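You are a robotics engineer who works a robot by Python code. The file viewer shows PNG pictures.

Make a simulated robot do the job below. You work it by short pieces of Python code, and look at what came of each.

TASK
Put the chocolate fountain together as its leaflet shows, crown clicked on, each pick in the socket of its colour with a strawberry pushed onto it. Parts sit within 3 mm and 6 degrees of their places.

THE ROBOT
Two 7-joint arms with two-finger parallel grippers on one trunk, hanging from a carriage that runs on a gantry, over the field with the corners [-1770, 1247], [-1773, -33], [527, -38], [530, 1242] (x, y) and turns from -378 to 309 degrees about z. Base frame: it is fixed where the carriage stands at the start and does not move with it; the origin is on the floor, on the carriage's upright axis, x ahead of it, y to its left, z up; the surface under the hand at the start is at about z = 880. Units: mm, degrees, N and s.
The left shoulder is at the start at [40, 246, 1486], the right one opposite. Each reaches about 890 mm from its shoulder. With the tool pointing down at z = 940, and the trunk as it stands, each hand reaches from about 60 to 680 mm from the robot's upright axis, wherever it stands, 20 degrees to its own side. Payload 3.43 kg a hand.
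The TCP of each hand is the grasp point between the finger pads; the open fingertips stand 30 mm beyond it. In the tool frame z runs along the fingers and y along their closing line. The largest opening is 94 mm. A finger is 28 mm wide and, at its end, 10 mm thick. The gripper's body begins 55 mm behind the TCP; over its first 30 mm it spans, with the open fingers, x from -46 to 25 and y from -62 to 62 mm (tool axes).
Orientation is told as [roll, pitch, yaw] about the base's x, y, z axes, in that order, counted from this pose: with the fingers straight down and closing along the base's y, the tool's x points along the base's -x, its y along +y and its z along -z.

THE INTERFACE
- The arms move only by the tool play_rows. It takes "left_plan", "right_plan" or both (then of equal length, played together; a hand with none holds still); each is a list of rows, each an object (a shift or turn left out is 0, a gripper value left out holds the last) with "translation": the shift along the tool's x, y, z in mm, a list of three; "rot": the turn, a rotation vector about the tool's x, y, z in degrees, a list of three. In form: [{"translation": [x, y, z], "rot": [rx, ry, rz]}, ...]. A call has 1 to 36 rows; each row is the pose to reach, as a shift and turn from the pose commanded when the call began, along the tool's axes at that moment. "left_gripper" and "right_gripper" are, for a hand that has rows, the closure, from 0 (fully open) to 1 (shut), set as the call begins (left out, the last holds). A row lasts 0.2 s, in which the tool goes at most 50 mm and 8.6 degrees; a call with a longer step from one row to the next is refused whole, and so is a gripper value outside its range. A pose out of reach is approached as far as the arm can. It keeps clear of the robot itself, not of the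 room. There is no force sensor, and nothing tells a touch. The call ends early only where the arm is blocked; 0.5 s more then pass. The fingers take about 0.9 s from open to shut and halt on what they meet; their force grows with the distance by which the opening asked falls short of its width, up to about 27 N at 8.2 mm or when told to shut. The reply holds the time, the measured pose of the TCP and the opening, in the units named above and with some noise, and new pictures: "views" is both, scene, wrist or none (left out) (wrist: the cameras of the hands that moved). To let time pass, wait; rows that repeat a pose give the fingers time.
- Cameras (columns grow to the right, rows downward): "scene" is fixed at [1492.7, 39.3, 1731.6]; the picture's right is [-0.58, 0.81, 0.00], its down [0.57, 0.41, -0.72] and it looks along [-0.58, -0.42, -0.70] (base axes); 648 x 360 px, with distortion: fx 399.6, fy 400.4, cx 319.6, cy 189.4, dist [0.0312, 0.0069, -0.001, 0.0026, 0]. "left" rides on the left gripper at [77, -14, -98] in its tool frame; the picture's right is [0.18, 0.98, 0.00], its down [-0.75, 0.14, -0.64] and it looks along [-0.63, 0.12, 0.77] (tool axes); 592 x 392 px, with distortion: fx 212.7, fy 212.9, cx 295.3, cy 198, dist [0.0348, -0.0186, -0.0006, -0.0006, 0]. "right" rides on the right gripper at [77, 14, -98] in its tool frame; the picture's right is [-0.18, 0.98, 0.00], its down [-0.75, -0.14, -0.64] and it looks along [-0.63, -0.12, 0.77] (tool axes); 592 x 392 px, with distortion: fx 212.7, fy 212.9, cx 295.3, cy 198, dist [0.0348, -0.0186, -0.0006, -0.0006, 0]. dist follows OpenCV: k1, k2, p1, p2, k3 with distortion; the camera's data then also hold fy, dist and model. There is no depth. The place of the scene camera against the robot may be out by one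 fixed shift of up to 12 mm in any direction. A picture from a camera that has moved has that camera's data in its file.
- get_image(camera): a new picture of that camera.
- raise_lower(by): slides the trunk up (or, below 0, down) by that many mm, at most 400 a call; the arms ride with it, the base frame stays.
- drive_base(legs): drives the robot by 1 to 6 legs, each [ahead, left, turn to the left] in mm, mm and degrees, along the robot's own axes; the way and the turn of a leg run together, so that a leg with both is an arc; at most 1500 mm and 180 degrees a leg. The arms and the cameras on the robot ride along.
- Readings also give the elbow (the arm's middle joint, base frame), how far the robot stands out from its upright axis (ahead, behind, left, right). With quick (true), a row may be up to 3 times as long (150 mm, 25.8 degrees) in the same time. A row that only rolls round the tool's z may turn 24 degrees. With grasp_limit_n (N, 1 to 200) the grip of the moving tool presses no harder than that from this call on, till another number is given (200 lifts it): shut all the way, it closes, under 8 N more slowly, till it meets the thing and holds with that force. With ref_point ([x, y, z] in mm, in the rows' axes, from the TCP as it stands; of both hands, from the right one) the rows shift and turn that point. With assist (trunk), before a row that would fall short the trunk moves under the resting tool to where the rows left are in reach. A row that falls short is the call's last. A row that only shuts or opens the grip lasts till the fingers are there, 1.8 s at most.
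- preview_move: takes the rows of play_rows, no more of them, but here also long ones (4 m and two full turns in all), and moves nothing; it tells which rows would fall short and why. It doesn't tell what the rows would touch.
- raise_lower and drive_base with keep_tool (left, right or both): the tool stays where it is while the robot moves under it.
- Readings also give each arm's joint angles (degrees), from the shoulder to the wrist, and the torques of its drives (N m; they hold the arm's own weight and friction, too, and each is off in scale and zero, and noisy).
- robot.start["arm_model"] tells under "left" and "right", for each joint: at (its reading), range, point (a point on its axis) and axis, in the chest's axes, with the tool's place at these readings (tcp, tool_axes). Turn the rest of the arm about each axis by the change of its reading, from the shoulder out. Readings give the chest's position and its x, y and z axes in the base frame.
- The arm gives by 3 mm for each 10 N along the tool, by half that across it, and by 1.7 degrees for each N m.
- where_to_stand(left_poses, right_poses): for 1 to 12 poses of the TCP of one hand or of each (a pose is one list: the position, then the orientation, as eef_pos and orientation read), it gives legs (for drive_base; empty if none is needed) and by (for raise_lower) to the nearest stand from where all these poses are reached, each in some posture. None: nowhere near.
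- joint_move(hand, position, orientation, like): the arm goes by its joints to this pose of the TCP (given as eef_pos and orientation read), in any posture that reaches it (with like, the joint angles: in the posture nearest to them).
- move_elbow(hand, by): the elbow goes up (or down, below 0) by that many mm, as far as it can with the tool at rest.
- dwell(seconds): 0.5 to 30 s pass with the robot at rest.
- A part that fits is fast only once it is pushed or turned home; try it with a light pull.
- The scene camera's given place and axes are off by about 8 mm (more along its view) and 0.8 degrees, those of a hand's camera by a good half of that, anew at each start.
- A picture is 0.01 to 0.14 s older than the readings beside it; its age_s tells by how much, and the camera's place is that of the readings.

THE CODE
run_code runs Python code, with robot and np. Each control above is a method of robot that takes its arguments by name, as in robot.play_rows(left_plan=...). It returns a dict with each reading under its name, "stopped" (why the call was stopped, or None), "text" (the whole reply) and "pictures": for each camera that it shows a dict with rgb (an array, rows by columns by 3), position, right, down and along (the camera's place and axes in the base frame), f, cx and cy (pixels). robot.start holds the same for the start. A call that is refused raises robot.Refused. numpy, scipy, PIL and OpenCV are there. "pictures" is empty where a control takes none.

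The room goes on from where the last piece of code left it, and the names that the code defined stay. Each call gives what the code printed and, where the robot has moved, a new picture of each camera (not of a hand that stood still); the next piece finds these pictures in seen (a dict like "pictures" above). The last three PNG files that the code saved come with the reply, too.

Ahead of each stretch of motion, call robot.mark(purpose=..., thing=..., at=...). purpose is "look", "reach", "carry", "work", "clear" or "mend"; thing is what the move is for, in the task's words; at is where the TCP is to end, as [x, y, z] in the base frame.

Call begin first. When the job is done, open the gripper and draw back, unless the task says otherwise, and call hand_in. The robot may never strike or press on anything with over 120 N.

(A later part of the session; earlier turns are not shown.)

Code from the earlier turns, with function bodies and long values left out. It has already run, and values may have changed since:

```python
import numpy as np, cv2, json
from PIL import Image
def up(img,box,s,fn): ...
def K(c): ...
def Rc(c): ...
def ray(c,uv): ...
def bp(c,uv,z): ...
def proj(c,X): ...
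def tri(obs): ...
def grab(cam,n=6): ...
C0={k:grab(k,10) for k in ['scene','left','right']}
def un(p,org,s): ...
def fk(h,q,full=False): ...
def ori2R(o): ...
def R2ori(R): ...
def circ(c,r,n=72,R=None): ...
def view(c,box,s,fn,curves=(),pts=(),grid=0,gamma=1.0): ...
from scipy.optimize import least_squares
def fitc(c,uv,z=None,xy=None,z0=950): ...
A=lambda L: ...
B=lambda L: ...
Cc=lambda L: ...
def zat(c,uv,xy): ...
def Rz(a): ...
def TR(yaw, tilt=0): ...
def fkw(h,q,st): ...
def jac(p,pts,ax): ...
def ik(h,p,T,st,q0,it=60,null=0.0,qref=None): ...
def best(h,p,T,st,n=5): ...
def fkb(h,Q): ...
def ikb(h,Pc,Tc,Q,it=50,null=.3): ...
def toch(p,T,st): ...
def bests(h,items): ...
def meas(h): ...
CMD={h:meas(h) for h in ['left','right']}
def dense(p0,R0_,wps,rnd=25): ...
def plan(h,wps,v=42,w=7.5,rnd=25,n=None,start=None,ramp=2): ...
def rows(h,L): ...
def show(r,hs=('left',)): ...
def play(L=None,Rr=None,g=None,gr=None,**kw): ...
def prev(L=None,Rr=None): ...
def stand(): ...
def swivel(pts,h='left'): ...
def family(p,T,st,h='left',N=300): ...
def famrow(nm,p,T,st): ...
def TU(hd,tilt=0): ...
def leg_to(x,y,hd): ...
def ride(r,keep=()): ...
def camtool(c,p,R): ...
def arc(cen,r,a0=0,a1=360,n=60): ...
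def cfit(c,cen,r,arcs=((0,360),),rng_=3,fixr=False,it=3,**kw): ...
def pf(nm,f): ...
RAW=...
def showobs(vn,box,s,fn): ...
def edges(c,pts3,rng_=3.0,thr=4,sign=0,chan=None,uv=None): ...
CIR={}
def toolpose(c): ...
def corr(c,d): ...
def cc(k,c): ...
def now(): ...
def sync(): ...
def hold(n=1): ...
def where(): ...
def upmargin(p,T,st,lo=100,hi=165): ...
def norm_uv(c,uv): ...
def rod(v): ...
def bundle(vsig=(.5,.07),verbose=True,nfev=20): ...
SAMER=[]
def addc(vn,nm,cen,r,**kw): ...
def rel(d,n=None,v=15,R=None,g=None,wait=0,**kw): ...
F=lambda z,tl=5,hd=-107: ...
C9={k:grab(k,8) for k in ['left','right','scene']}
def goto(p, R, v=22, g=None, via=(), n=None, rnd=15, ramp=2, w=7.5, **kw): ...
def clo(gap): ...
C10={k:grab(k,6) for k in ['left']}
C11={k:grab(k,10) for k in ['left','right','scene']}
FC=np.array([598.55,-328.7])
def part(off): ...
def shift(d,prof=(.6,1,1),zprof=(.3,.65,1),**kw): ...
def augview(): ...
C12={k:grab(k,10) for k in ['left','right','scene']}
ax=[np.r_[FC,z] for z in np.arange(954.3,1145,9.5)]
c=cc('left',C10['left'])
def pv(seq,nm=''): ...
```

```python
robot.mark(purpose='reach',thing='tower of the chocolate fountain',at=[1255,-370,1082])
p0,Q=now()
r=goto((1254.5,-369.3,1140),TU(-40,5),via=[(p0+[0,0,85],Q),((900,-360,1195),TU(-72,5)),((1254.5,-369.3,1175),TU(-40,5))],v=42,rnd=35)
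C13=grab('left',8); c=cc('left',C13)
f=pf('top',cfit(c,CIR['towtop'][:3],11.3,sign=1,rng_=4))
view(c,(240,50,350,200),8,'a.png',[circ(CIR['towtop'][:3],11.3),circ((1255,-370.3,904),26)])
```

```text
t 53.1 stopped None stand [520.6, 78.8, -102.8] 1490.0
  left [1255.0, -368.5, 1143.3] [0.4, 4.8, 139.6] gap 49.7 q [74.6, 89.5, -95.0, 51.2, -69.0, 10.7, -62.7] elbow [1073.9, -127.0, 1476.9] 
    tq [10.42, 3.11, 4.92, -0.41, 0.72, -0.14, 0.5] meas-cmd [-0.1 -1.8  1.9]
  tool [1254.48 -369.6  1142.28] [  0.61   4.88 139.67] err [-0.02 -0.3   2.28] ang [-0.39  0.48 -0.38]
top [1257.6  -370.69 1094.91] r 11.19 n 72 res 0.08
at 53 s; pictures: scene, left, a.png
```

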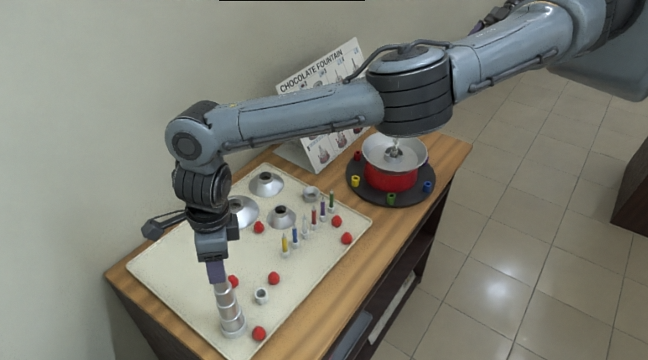

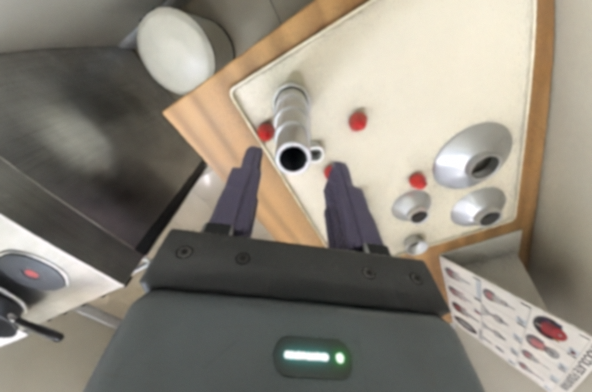

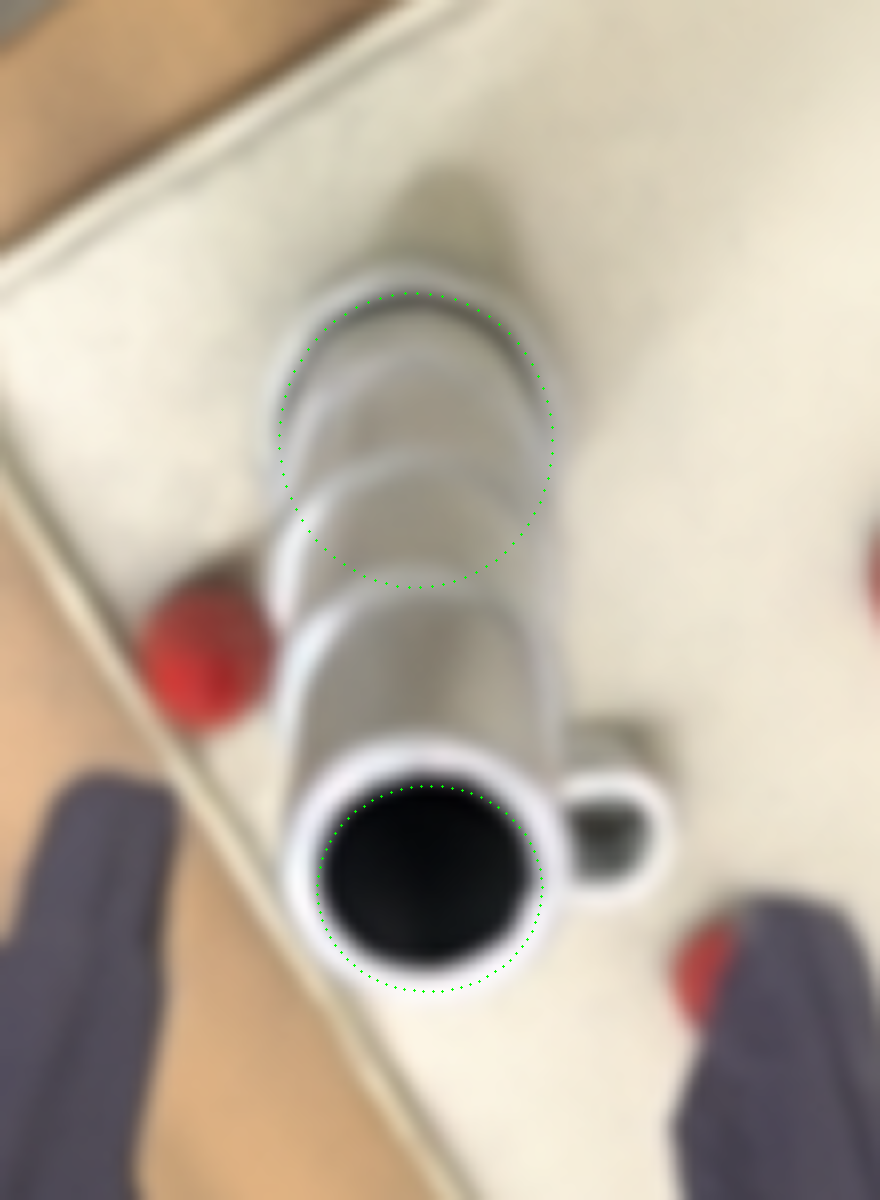

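```python
RAW.update(L13=('left',C13),L10=('left',C10['left']),L12=('left',C12['left']),L11=('left',C11['left']))
addc('L13','towtop',f[0],11.2,sign=1,rng_=3)
addc('L10','towtop',(1255,-370,1093.5),11.2,sign=1,rng_=6)
for vn in ('L11','L12'):
    addc(vn,'rimF',(599.2,-327.9,987.2),93.5,sign=1,rng_=3)
addc('R9','rimF',(599.2,-327.9,987.2),93.5,sign=1,rng_=2.5,arcs=((100,260),(290,340),(30,80)))
SAMER.append(('rimF','brim_in'))
dv=bundle(); print({k:dv[k].round(2) for k in ('L9','L10','L11','L12','L13')})
xy=CIR['towtop'][:2]
scc=cc('scene',C0['scene']); l10=cc('left',C10['left'])
def fitzr(obs,xy,z0,r0):
    o=least_squares(lambda p:np.concatenate([np.linalg.norm(bp(c,uv,p[0])[:,:2]-xy,axis=1)-p[1] for c,uv in obs]),[z0,r0]); return o.x.round(1),np.std(o.fun).round(2)
D=lambda L:[un(p,(10,0),5) for p in L]
print(fitzr([(scc,B([(200,580),(250,603),(310,590),(350,550),(365,510)])),(l10,D([(870,457),(960,450),(1020,405),(1053,330),(1052,220),(1020,120),(960,30)]))],xy,1045,18))
print(fitzr([(scc,B([(225,705),(285,738),(350,718),(392,675),(405,630)])),(l10,D([(1040,424),(1120,410),(1170,350),(1187,260),(1165,150),(1110,60)]))],xy,997,21))
print(fitzr([(scc,B([(265,845),(320,870),(390,852),(440,800),(453,760)])),(l10,D([(1160,393),(1220,365),(1252,300),(1252,200),(1220,110)]))],xy,947,24))
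```

```text
L13 towtop [1257.6  -370.69 1094.91] r 11.19 n 72 res 0.08
L10 towtop [1256.1  -370.63 1093.5 ] r 11.48 n 52 res 0.03
L11 rimF [ 598.91 -327.64  987.2 ] r 93.41 n 58 res 0.12
L12 rimF [ 599.15 -328.31  987.2 ] r 93.04 n 53 res 0.12
R9 rimF [ 598.27 -328.12  987.2 ] r 92.69 n 32 res 0.53
left [-0.3  -3.15 -9.43 -0.65  0.29 -0.51] +- [0.33 0.63 1.05 0.13 0.1  0.1 ]
right [ 0.17  4.22  9.66  0.06 -0.14 -0.18] +- [0.4  0.68 0.98 0.15 0.12 0.12]
scene [-4.57 -4.09 -6.   -0.08  0.12 -0.22] +- [2.68 3.01 2.16 0.15 0.13 0.12]
left mount in tool [  84.97  -16.04 -102.42] ex [-0.52  0.56  0.  ] cost 57.871739615018384 2270
bfloor [1192.  -586.7  892.    73.6]; brim_in [1192.  -586.8  921.5   93.4]; bcol [1192.  -586.7  911.6   26.1]; big_b [1000.9 -614.5  883.1   68.3]; big_h [1000.9 -614.4  920.1   21.6]; mid_b [ 860.6 -618.8  883.    55.4]; mid_h [ 860.7 -618.8  920.5   18.5]; small_b [ 940.7 -492.   883.    42.2]; small_h [ 940.6 -491.9  920.4   15.6]; redtop [ 598.6 -328.7  949.2   74.5]; rim6 [ 596.9 -332.5  998.6   93.4]; towtop [1256.2 -370.2 1093.7   11.4]; rimF [ 599.1 -327.8  986.8   93.4]; red [ 594.5 -451.8  916.5]; yellow [ 704.1 -392.8  916.6]; green [ 705.4 -269.5  916.6]; blue [ 600.  -204.9  916.6]; purple [ 492.1 -264.5  916.5]; white [ 489.4 -388.2  916.6]; pin [ 598.5 -328.6  979.5]; hub [ 598.6 -328.7  954.3]; augtop [1166.4 -365.8 1072.6]; 
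{'L9': array([ 0.12, -0.08, -0.16, -0.02,  0.01,  0.  ]), 'L10': array([-0.64,  0.02,  0.18, -0.  ,  0.  , -0.  ]), 'L11': array([-0.15, -0.17,  0.07,  0.01, -0.01, -0.  ]), 'L12': array([ 0.04,  0.13, -0.09, -0.01,  0.  ,  0.  ]), 'L13': array([ 0.23,  0.6 ,  0.  , -0.03,  0.01,  0.  ])}
(array([1047.8,   17.8]), np.float64(0.32))
(array([1003.5,   20.9]), np.float64(0.64))
(array([953.7,  23.6]), np.float64(0.49))
at 53 s; pictures: none, as the robot has not moved
```

```python
r=goto((1255.5,-369.6,1085),TU(-40,5),v=22)
r=play(hold(),g=1.0); p,R=where()
C14=grab('left',8); c=cc('left',C14)
f=pf('top',cfit(c,CIR['towtop'][:3],11.3,sign=1,rng_=4))
view(c,(240,70,350,240),7,'a.png',[circ(CIR['towtop'][:3],11.3),circ((1256,-370.2,904),26),circ((1256.2,-370.2,1047.8),17.8)])
```

```text
t 54.5 stopped None stand [520.6, 78.8, -102.8] 1490.0
  left [1255.4, -370.1, 1086.0] [-0.4, 5.0, 140.2] gap 49.7 q [66.1, 84.6, -99.5, 47.7, -58.4, 16.8, -57.2] elbow [1061.1, -147.0, 1460.6] 
    tq [10.76, 5.56, 4.02, -1.51, 0.45, -0.08, 0.44] meas-cmd [-0.7 -3.4  1.9]
  tool [1255.99 -370.88 1086.19] [ -0.41   5.08 140.01] err [ 0.49 -1.28  1.19] ang [ 0.26 -0.32  0.04]
t 55.7 stopped None stand [520.6, 78.8, -102.8] 1489.9
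  left [1255.5, -370.1, 1086.2] [-0.3, 5.0, 140.2] gap 29.6 q [66.1, 84.7, -99.5, 47.8, -58.3, 16.9, -57.2] elbow [1061.1, -147.0, 1460.6] 
    tq [10.44, 6.06, 4.04, -1.97, 0.6, -0.15, 0.5] meas-cmd [-0.6 -3.4  2.1]
  tool [1256.2  -370.86 1086.39] [ -0.31   5.1  140.03] vs cmd [ 0.12 -4.15  2.26]
top [1256.82 -371.3  1093.72] r 11.43 n 57 res 0.12
at 56 s; pictures: scene, left, a.png
```

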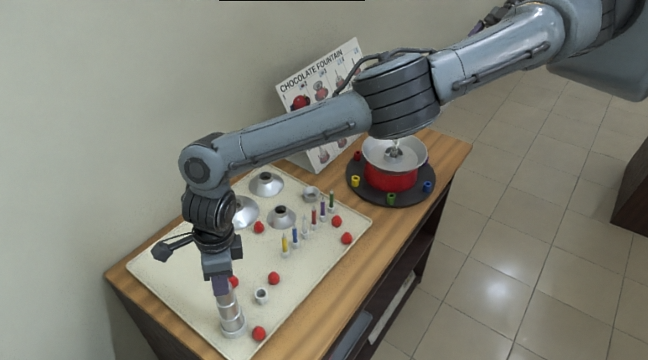

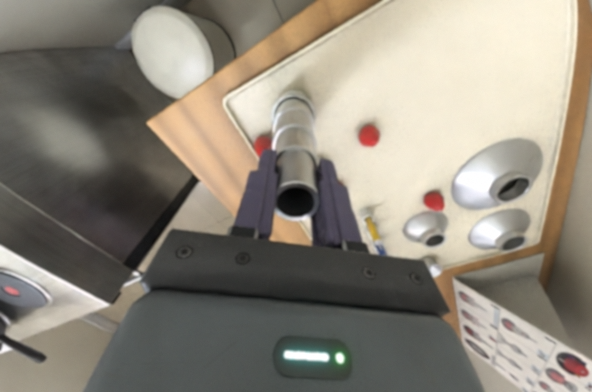

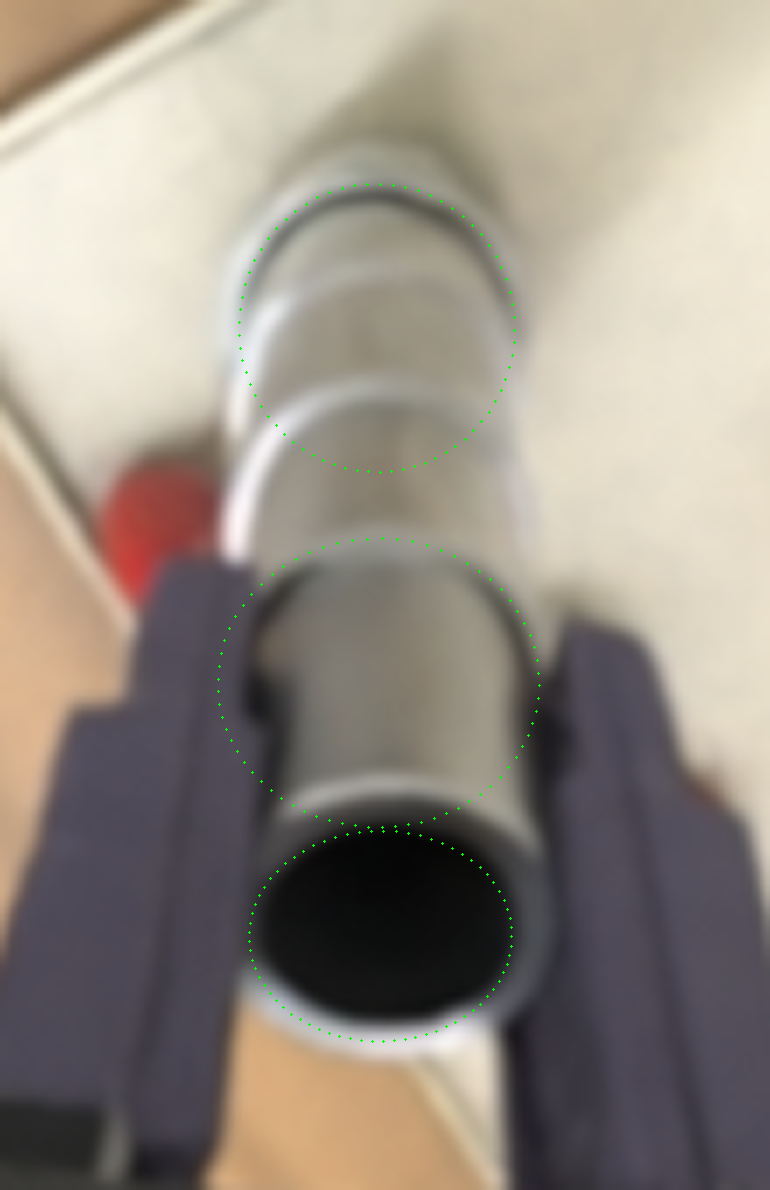

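```python
TOWB=R.T@(np.array([1256.3,-370.4,883])-p); TOWT=R.T@(f[0]-p); print(TOWB,TOWT)
robot.mark(purpose='carry',thing='tower of the chocolate fountain',at=[598,-329,1161])
r=robot.raise_lower(by=115); ride(r); sync()
p0,Q=CMD['left']; Rp=TU(-107,5); t=np.r_[FC,1162]-Rp@TOWB; print(t)
for mid in ([((950,-345,1250),TU(-68,5)),((680,-330,1375),TU(-100,5))],[((800,-335,1250),TU(-85,5)),((690,-330,1375),TU(-100,5))],[((700,-330,1378),TU(-95,5))]):
    pv(mid+[(t,Rp),(t-[0,0,70],Rp),(t-[0,0,140],Rp),(t-[0,0,210],Rp),(t-[0,0,130],Rp)])
```

```text
[-18.31026576   0.67891259 202.56105044] [ 1.41208897 -0.10128605 -7.23592067]
t 57.8 stopped None stand [520.6, 78.8, -102.8] 1604.8
  left [1255.3, -369.1, 1201.2] [-0.4, 5.0, 140.2] gap 29.6 q [68.0, 84.6, -102.1, 47.7, -57.9, 17.3, -56.9] elbow [1064.3, -146.9, 1575.4] 
    tq [11.92, 5.67, 4.48, -1.79, 0.52, -0.24, 0.38] meas-cmd [0. 0. 0.]
[ 599.02785002 -329.4591102  1365.3860893 ]
 every row is in reach
 every row is in reach
 left hand would fall short: row 4, 5, 6 (row 4: joint 1, 2 at its end (1 is at the shoulder); short by 59.0 mm and 0.0 degrees; another posture of the arm reaches the last pose; with assist the robot looks for a place from which t
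at 58 s; pictures: scene, right, left
```

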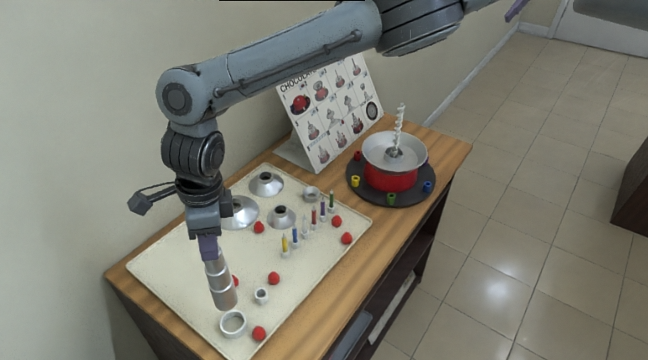

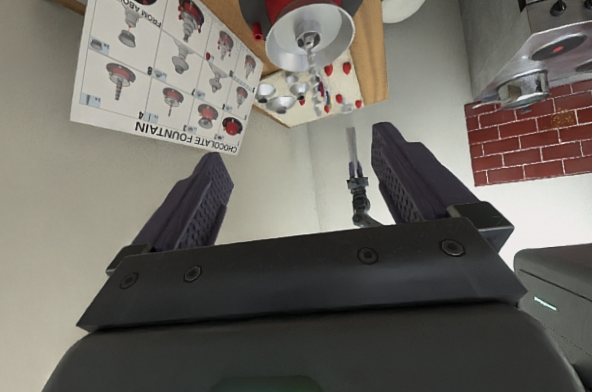

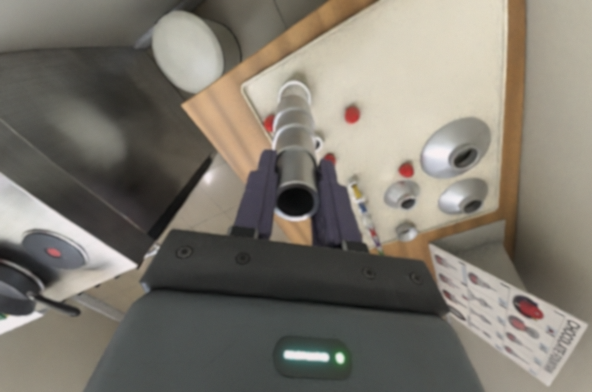

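```python
C15={k:grab(k,10) for k in ['right','scene']}
L=plan('left',[((900,-340,1245),TU(-73,5)),((690,-330,1378),TU(-100,5)),((t[0],t[1],1378),Rp),(t,Rp)],rnd=45,v=38,w=6)
r=prev(L+[(t-[0,0,k],Rp) for k in (50,100,150,210,130)])
if 'every row' in r['text']:
    r=play(L); where()
    C16={k:grab(k,10) for k in ['left','right','scene']}; p,R=toolpose(C16['left']); b=p+R@TOWB; print(b)
    cv=[circ(b,24),[np.r_[FC,z] for z in np.arange(954.3,1145,9.5)]]
    im=view(cc('right',C16['right']),(285,25,355,165),9,None,cv); im2=view(cc('right',C15['right']),(285,25,355,165),9,None,cv[1:]); Image.fromarray(np.hstack([im[::-1,::-1],im2[::-1,::-1]])).save('a.png')
    im=view(cc('scene',C16['scene']),(375,60,425,165),11,None,cv); im2=view(cc('scene',C15['scene']),(375,60,425,165),11,None,cv[1:]); Image.fromarray(np.hstack([im,im2])).save('b.png')
    view(cc('left',C16['left']),(255,45,335,160),10,'c.png',cv+[circ(np.r_[FC,977.3],26.1)])
```

```text
26 rows: every row is in reach
t 62.3 stopped None stand [520.6, 78.8, -102.8] 1604.5
  left [596.6, -329.9, 1365.1] [0.0, 5.2, 73.2] gap 29.6 q [116.5, 38.6, -115.3, 131.1, -70.2, 5.0, -3.8] elbow [875.7, -314.4, 1719.9] 
    tq [23.03, -2.81, 6.03, 0.19, 0.43, -0.21, 0.38] meas-cmd [-2.4 -0.4 -0.3]
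  tool [ 597.14 -330.8  1366.62] [ 0.01  5.15 73.28] vs cmd [-1.88 -1.34  1.23]
[ 596.46622393 -330.52027499 1163.22916814]
at 62 s; pictures: scene, left, a.png, b.png, c.png
```

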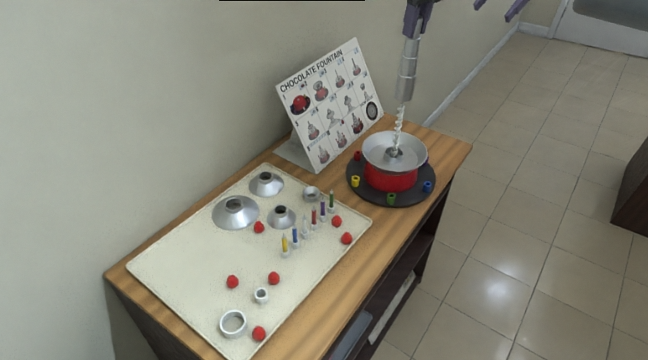

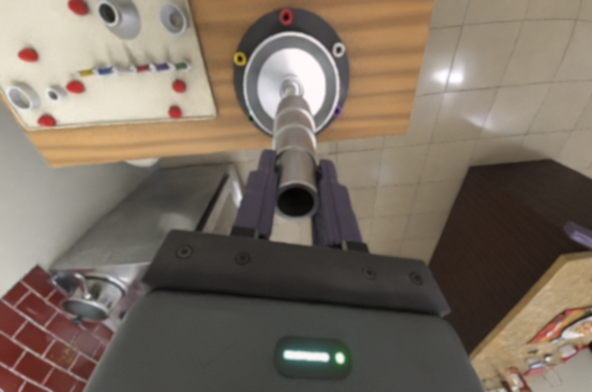

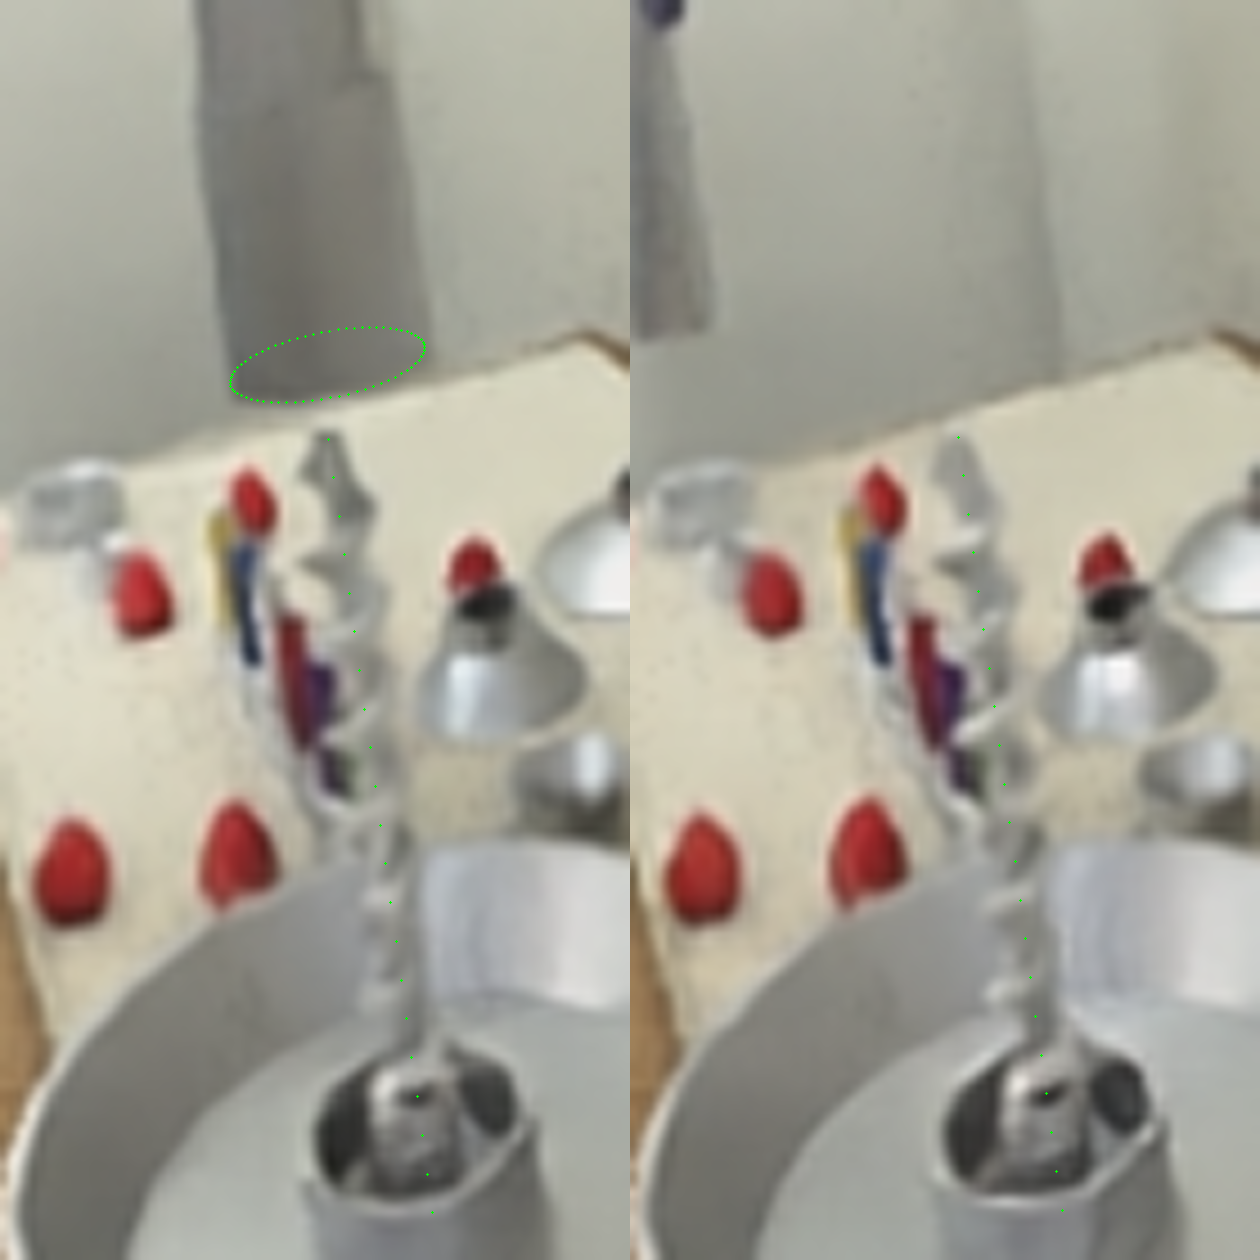

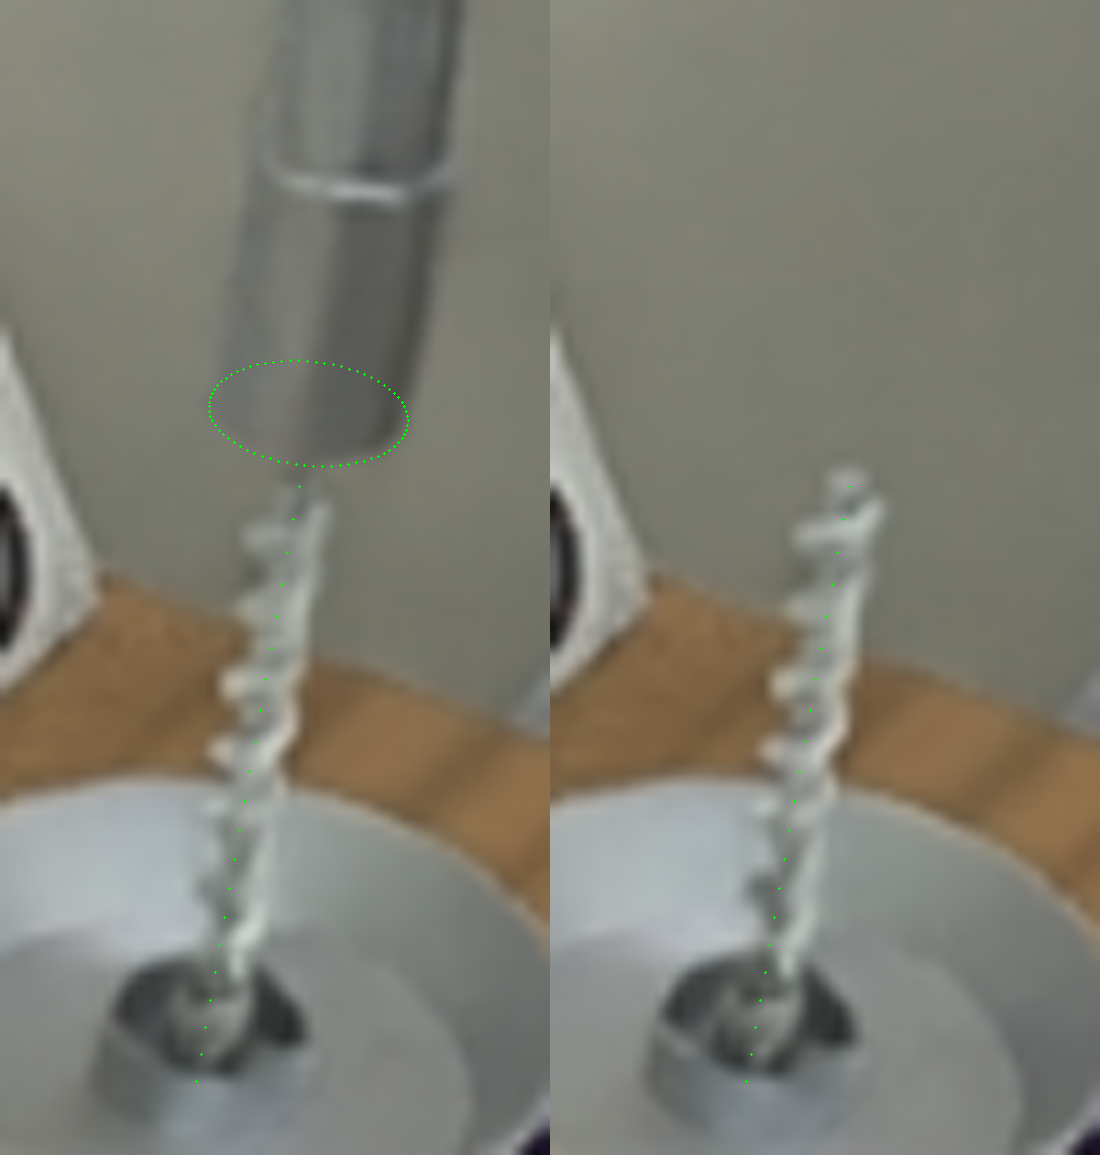

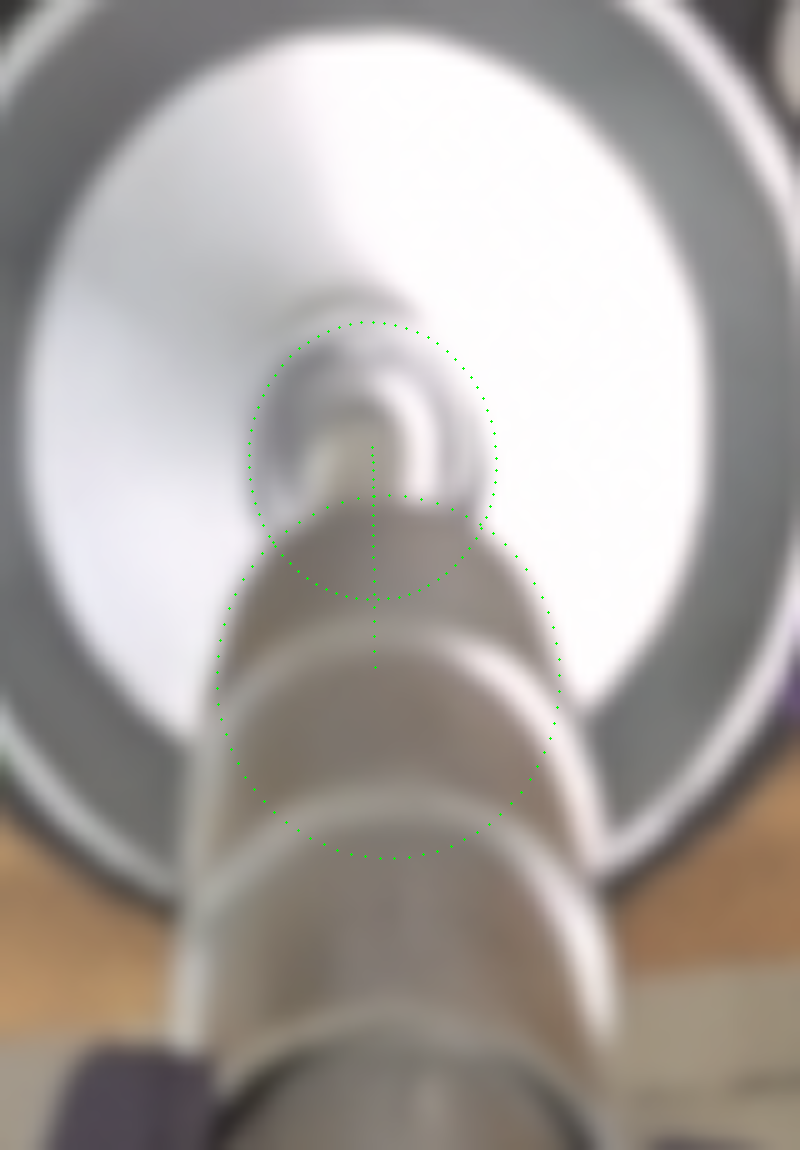

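```python
b=part(TOWB); r=shift(np.r_[598.4,-328.5,1128]-b,prof=(.8,1,1,1,1),zprof=(.15,.35,.6,.85,1)); b=part(TOWB); print(b.round(2),part(TOWT).round(2))
if b[2]<1131:
    d=np.r_[599,-328,990]-b
    p0,Q=CMD['left']; L=plan('left',[(p0+[d[0],d[1],d[2]*.3],Q),(p0+d,Q)],v=20,rnd=10)
    r=play(L); b=part(TOWB); print(b.round(2),part(TOWT).round(2))
def towview():
    C={k:grab(k,8) for k in ['left','right']}; p,R=toolpose(C['left']); b=p+R@TOWB
    cv=[circ(b,24),circ((599.1,-327.8,977.1),26.1)]
    im=view(cc('left',C['left']),(262,78,322,138),13,None,cv); im2=view(cc('left',C['left']),(262,78,322,138),13,None,gamma=1.5); Image.fromarray(np.hstack([im,im2])).save('a.png')
    im=view(cc('right',C['right']),(285,20,335,75),15,None,cv); im2=view(cc('right',C['right']),(285,20,335,75),15,None); Image.fromarray(np.hstack([im[::-1,::-1],im2[::-1,::-1]])).save('b.png')
towview()
```

```text
t 63.7 stopped None stand [520.6, 78.8, -102.8] 1604.5
  left [599.0, -327.8, 1329.1] [0.0, 5.2, 73.3] gap 29.6 q [111.8, 38.0, -117.5, 130.4, -68.3, -0.9, -4.4] elbow [870.4, -323.8, 1695.8] 
    tq [23.03, -3.05, 6.13, 0.36, 0.52, -0.26, 0.42] meas-cmd [-2.  -0.4 -1.1]
[ 597.72 -325.34 1127.64] [ 598.72 -326.42 1338.36]
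t 66.0 stopped None stand [520.6, 78.8, -102.8] 1603.3
  left [600.8, -328.5, 1190.8] [0.1, 5.2, 73.2] gap 29.6 q [95.3, 33.7, -126.9, 119.0, -56.3, -16.8, -13.4] elbow [843.3, -344.1, 1610.4] 
    tq [25.18, -2.04, 5.36, 2.55, 0.39, -0.15, 0.37] meas-cmd [-1.4  1.6 -1.7]
[ 601.11 -330.    988.31] [ 602.28 -330.7  1199.03]
at 66 s; pictures: scene, left, a.png, b.png
```

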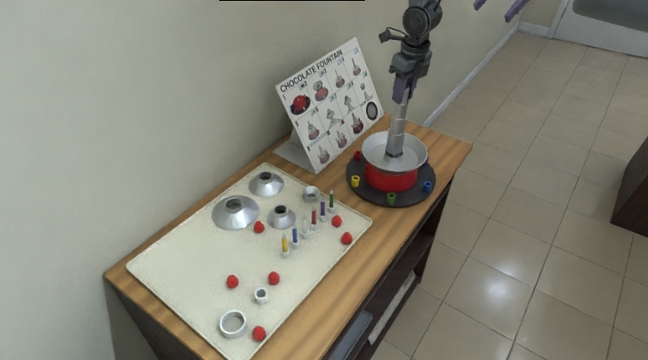

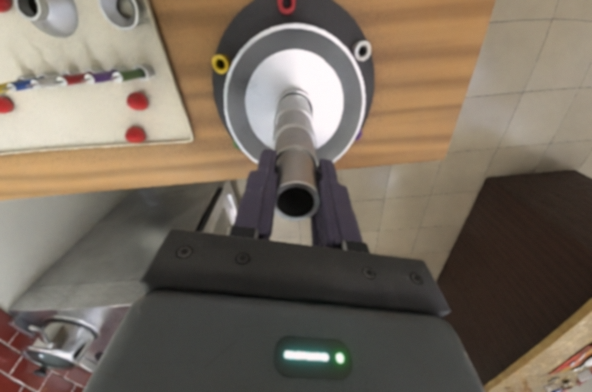

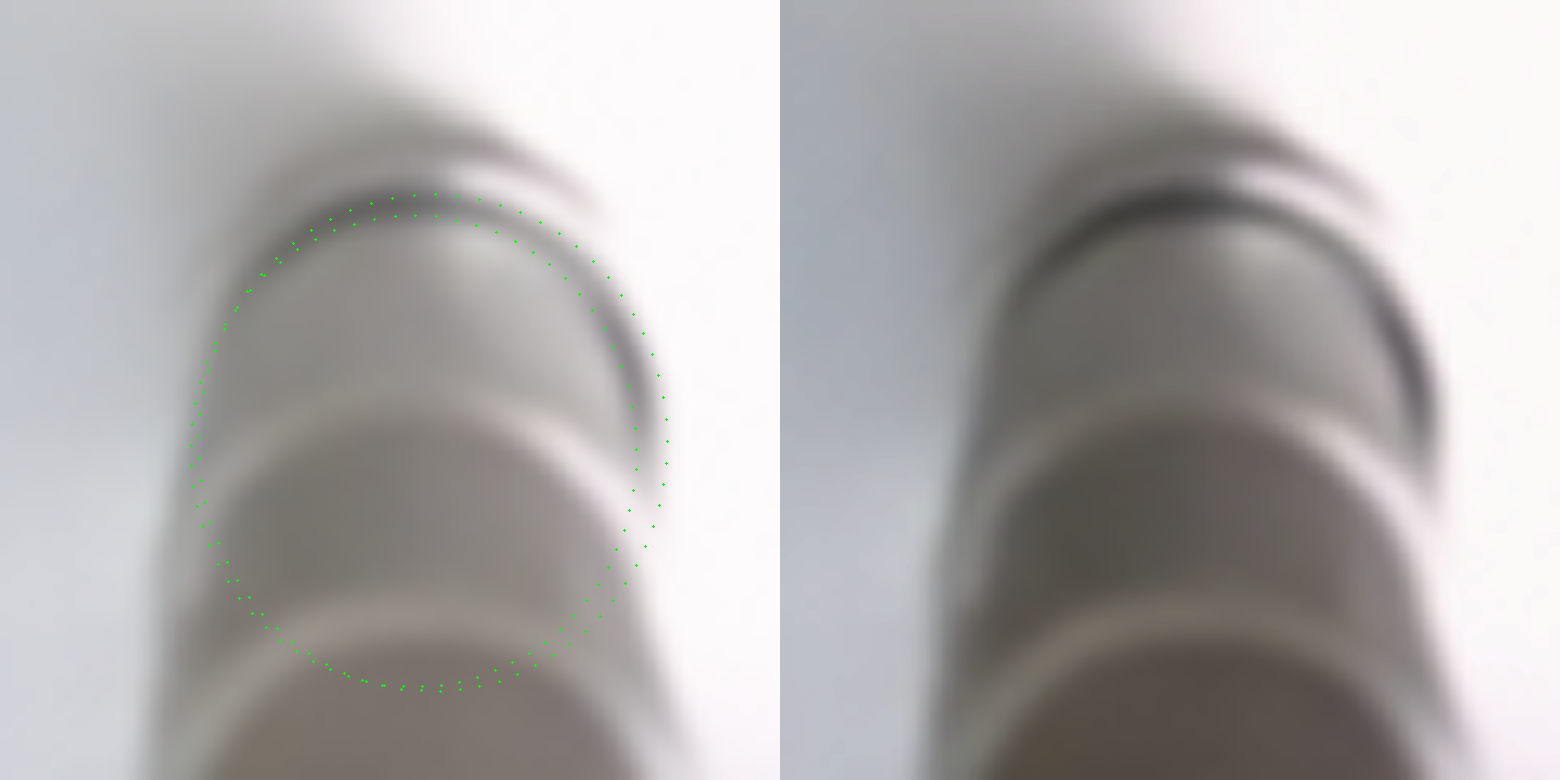

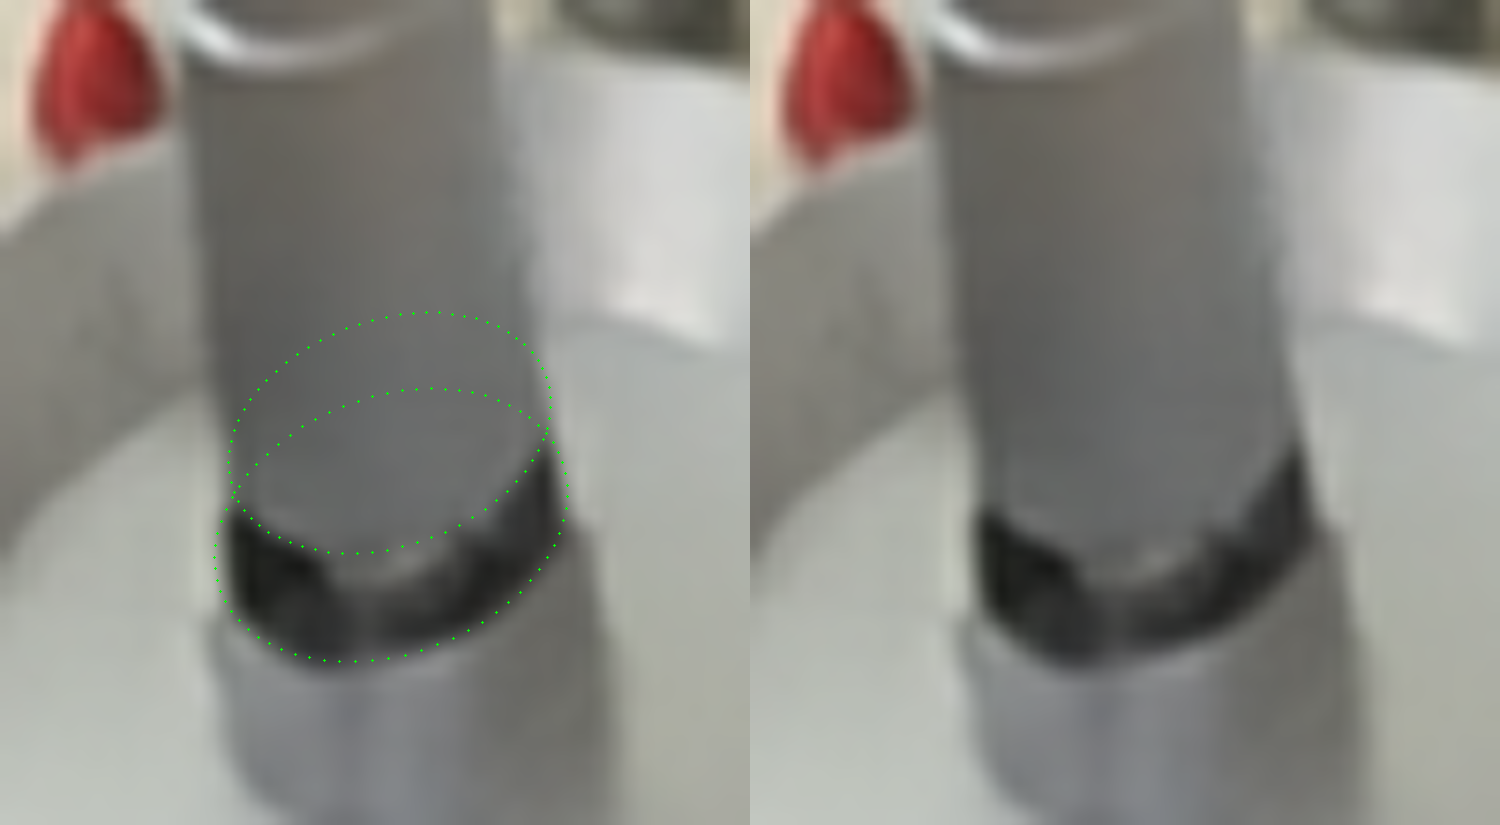

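```python
T0=np.array([599.1,-328.3])
b=part(TOWB); r=shift(np.r_[(T0-b[:2])*.85,-8]); b=part(TOWB); print(b.round(2))
e=T0-b[:2]
if np.linalg.norm(e)<1.8:
    r=shift(np.r_[e*.7,958-b[2]-1.5],prof=(1,1,1,1,1),zprof=(.15,.35,.6,.85,1)); b=part(TOWB); print(b.round(2),part(TOWT).round(2))
towview()
```

```text
t 67.1 stopped None stand [520.6, 78.8, -102.8] 1603.3
  left [599.2, -329.3, 1183.2] [0.0, 5.2, 73.3] gap 29.6 q [94.1, 33.0, -127.1, 117.8, -55.7, -17.4, -13.7] elbow [840.1, -344.8, 1605.6] 
    tq [25.05, -2.92, 5.94, 2.51, 0.43, -0.13, 0.36] meas-cmd [-1.3 -0.6 -1.3]
[ 598.27 -329.89  979.37]
t 68.5 stopped None stand [520.6, 78.8, -102.8] 1603.1
  left [599.1, -327.0, 1158.8] [0.0, 5.2, 73.2] gap 29.6 q [88.9, 33.5, -125.0, 114.9, -55.8, -20.1, -16.7] elbow [844.6, -343.7, 1580.1] 
    tq [24.05, -2.16, 5.57, 2.89, 0.19, -0.1, 0.38] meas-cmd [-2.   0.5 -2.8]
[ 599.11 -328.83  956.71] [ 600.08 -329.52 1167.43]
at 69 s; pictures: scene, left, a.png, b.png
```

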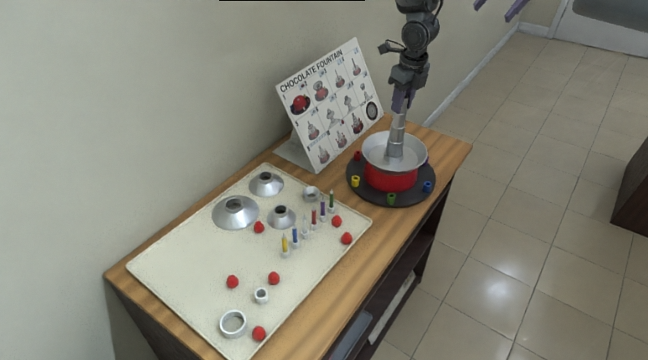

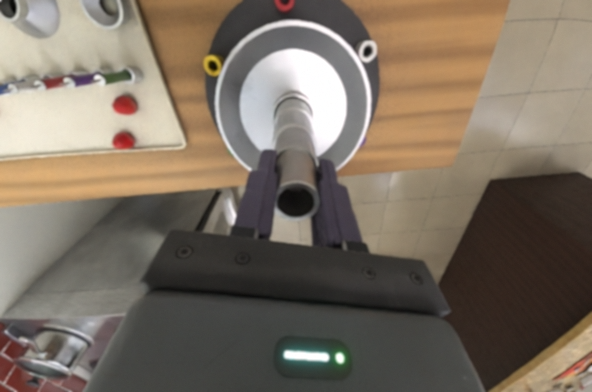

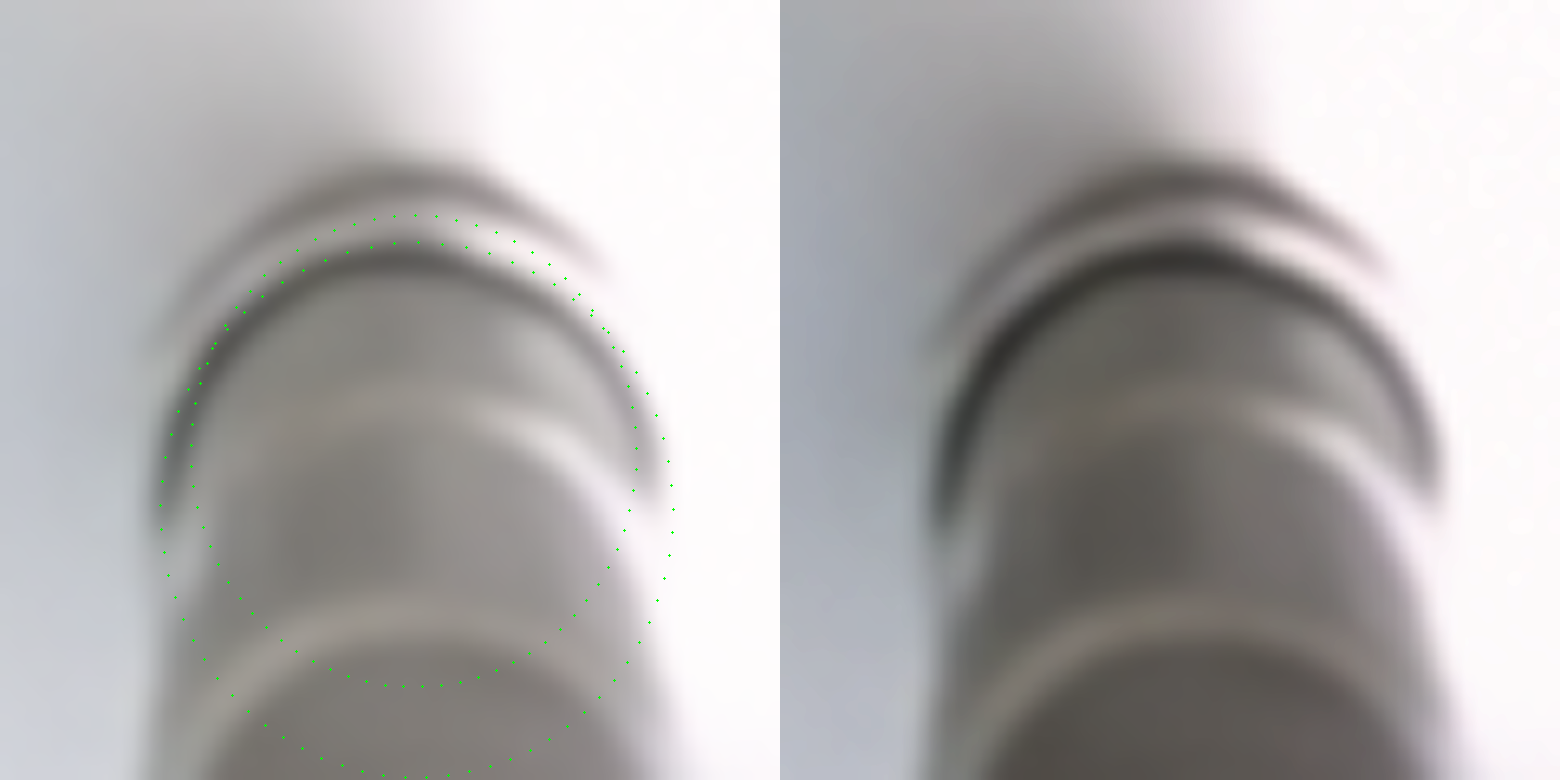

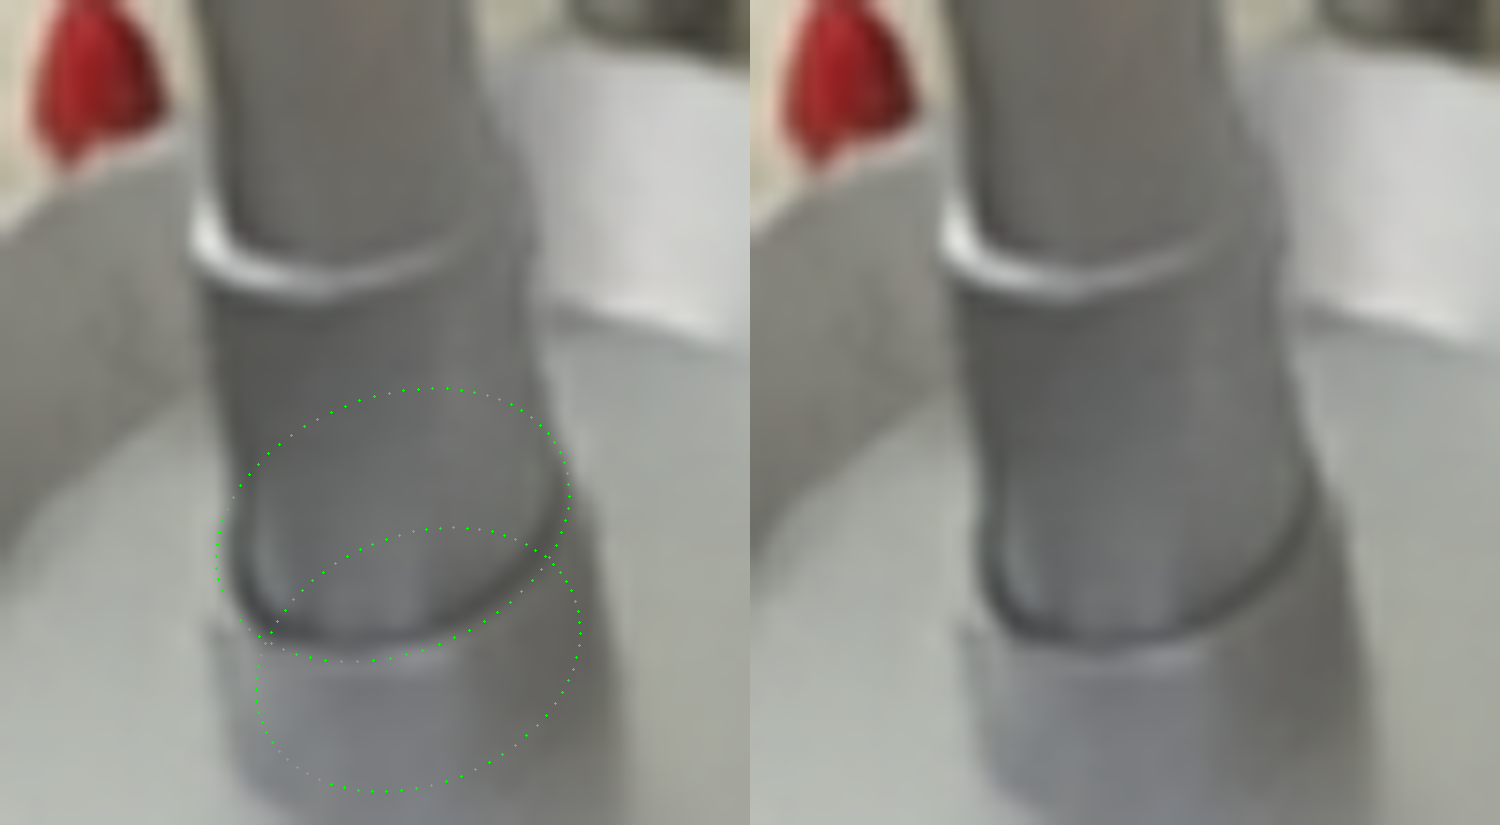

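```python
r=shift([0,0,-4],prof=(1,1),zprof=(.55,1)); b=part(TOWB); print(b.round(2),part(TOWT).round(2))
```

```text
t 69.1 stopped None stand [520.6, 78.8, -102.8] 1603.3
  left [599.4, -326.9, 1158.8] [0.1, 5.3, 73.2] gap 29.6 q [88.9, 33.6, -125.0, 115.0, -55.7, -20.2, -16.8] elbow [846.2, -344.0, 1581.0] 
    tq [19.72, -2.31, 3.35, 1.49, -0.06, -0.14, 0.45] meas-cmd [-1.7  0.6  1.2]
[ 599.06 -328.89  956.79] [ 600.39 -329.54 1167.51]
at 69 s; pictures: scene
```

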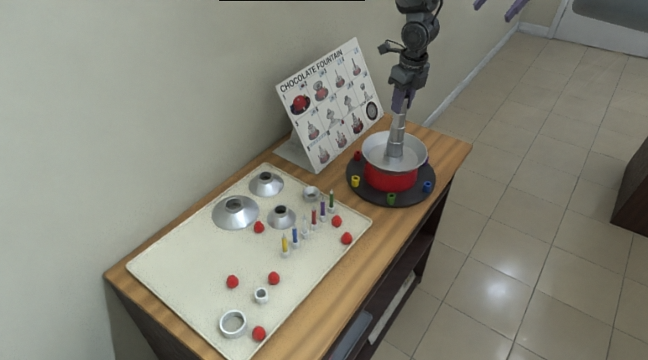

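```python
def tiercv(nm,ro,zb=907):
    h=CIR[nm+'_h']; return [circ(h[:3],ro,36),circ([h[0],h[1],zb],ro,36)]
cv=tiercv('big',25.5)+tiercv('mid',22.3)+tiercv('small',19.3)
view(cc('left',C10['left']),(400,50,592,230),7,'a.png',cv)
im=view(cc('right',C9['right']),(250,100,330,140),18,None,cv); im2=view(cc('right',C9['right']),(250,100,330,140),18,None); Image.fromarray(np.vstack([im[::-1,::-1],im2[::-1,::-1]])).save('b.png')
view(cc('scene',C0['scene']),(205,165,305,235),14,'c.png',cv)
```

```text
at 69 s; pictures: a.png, b.png, c.png
```

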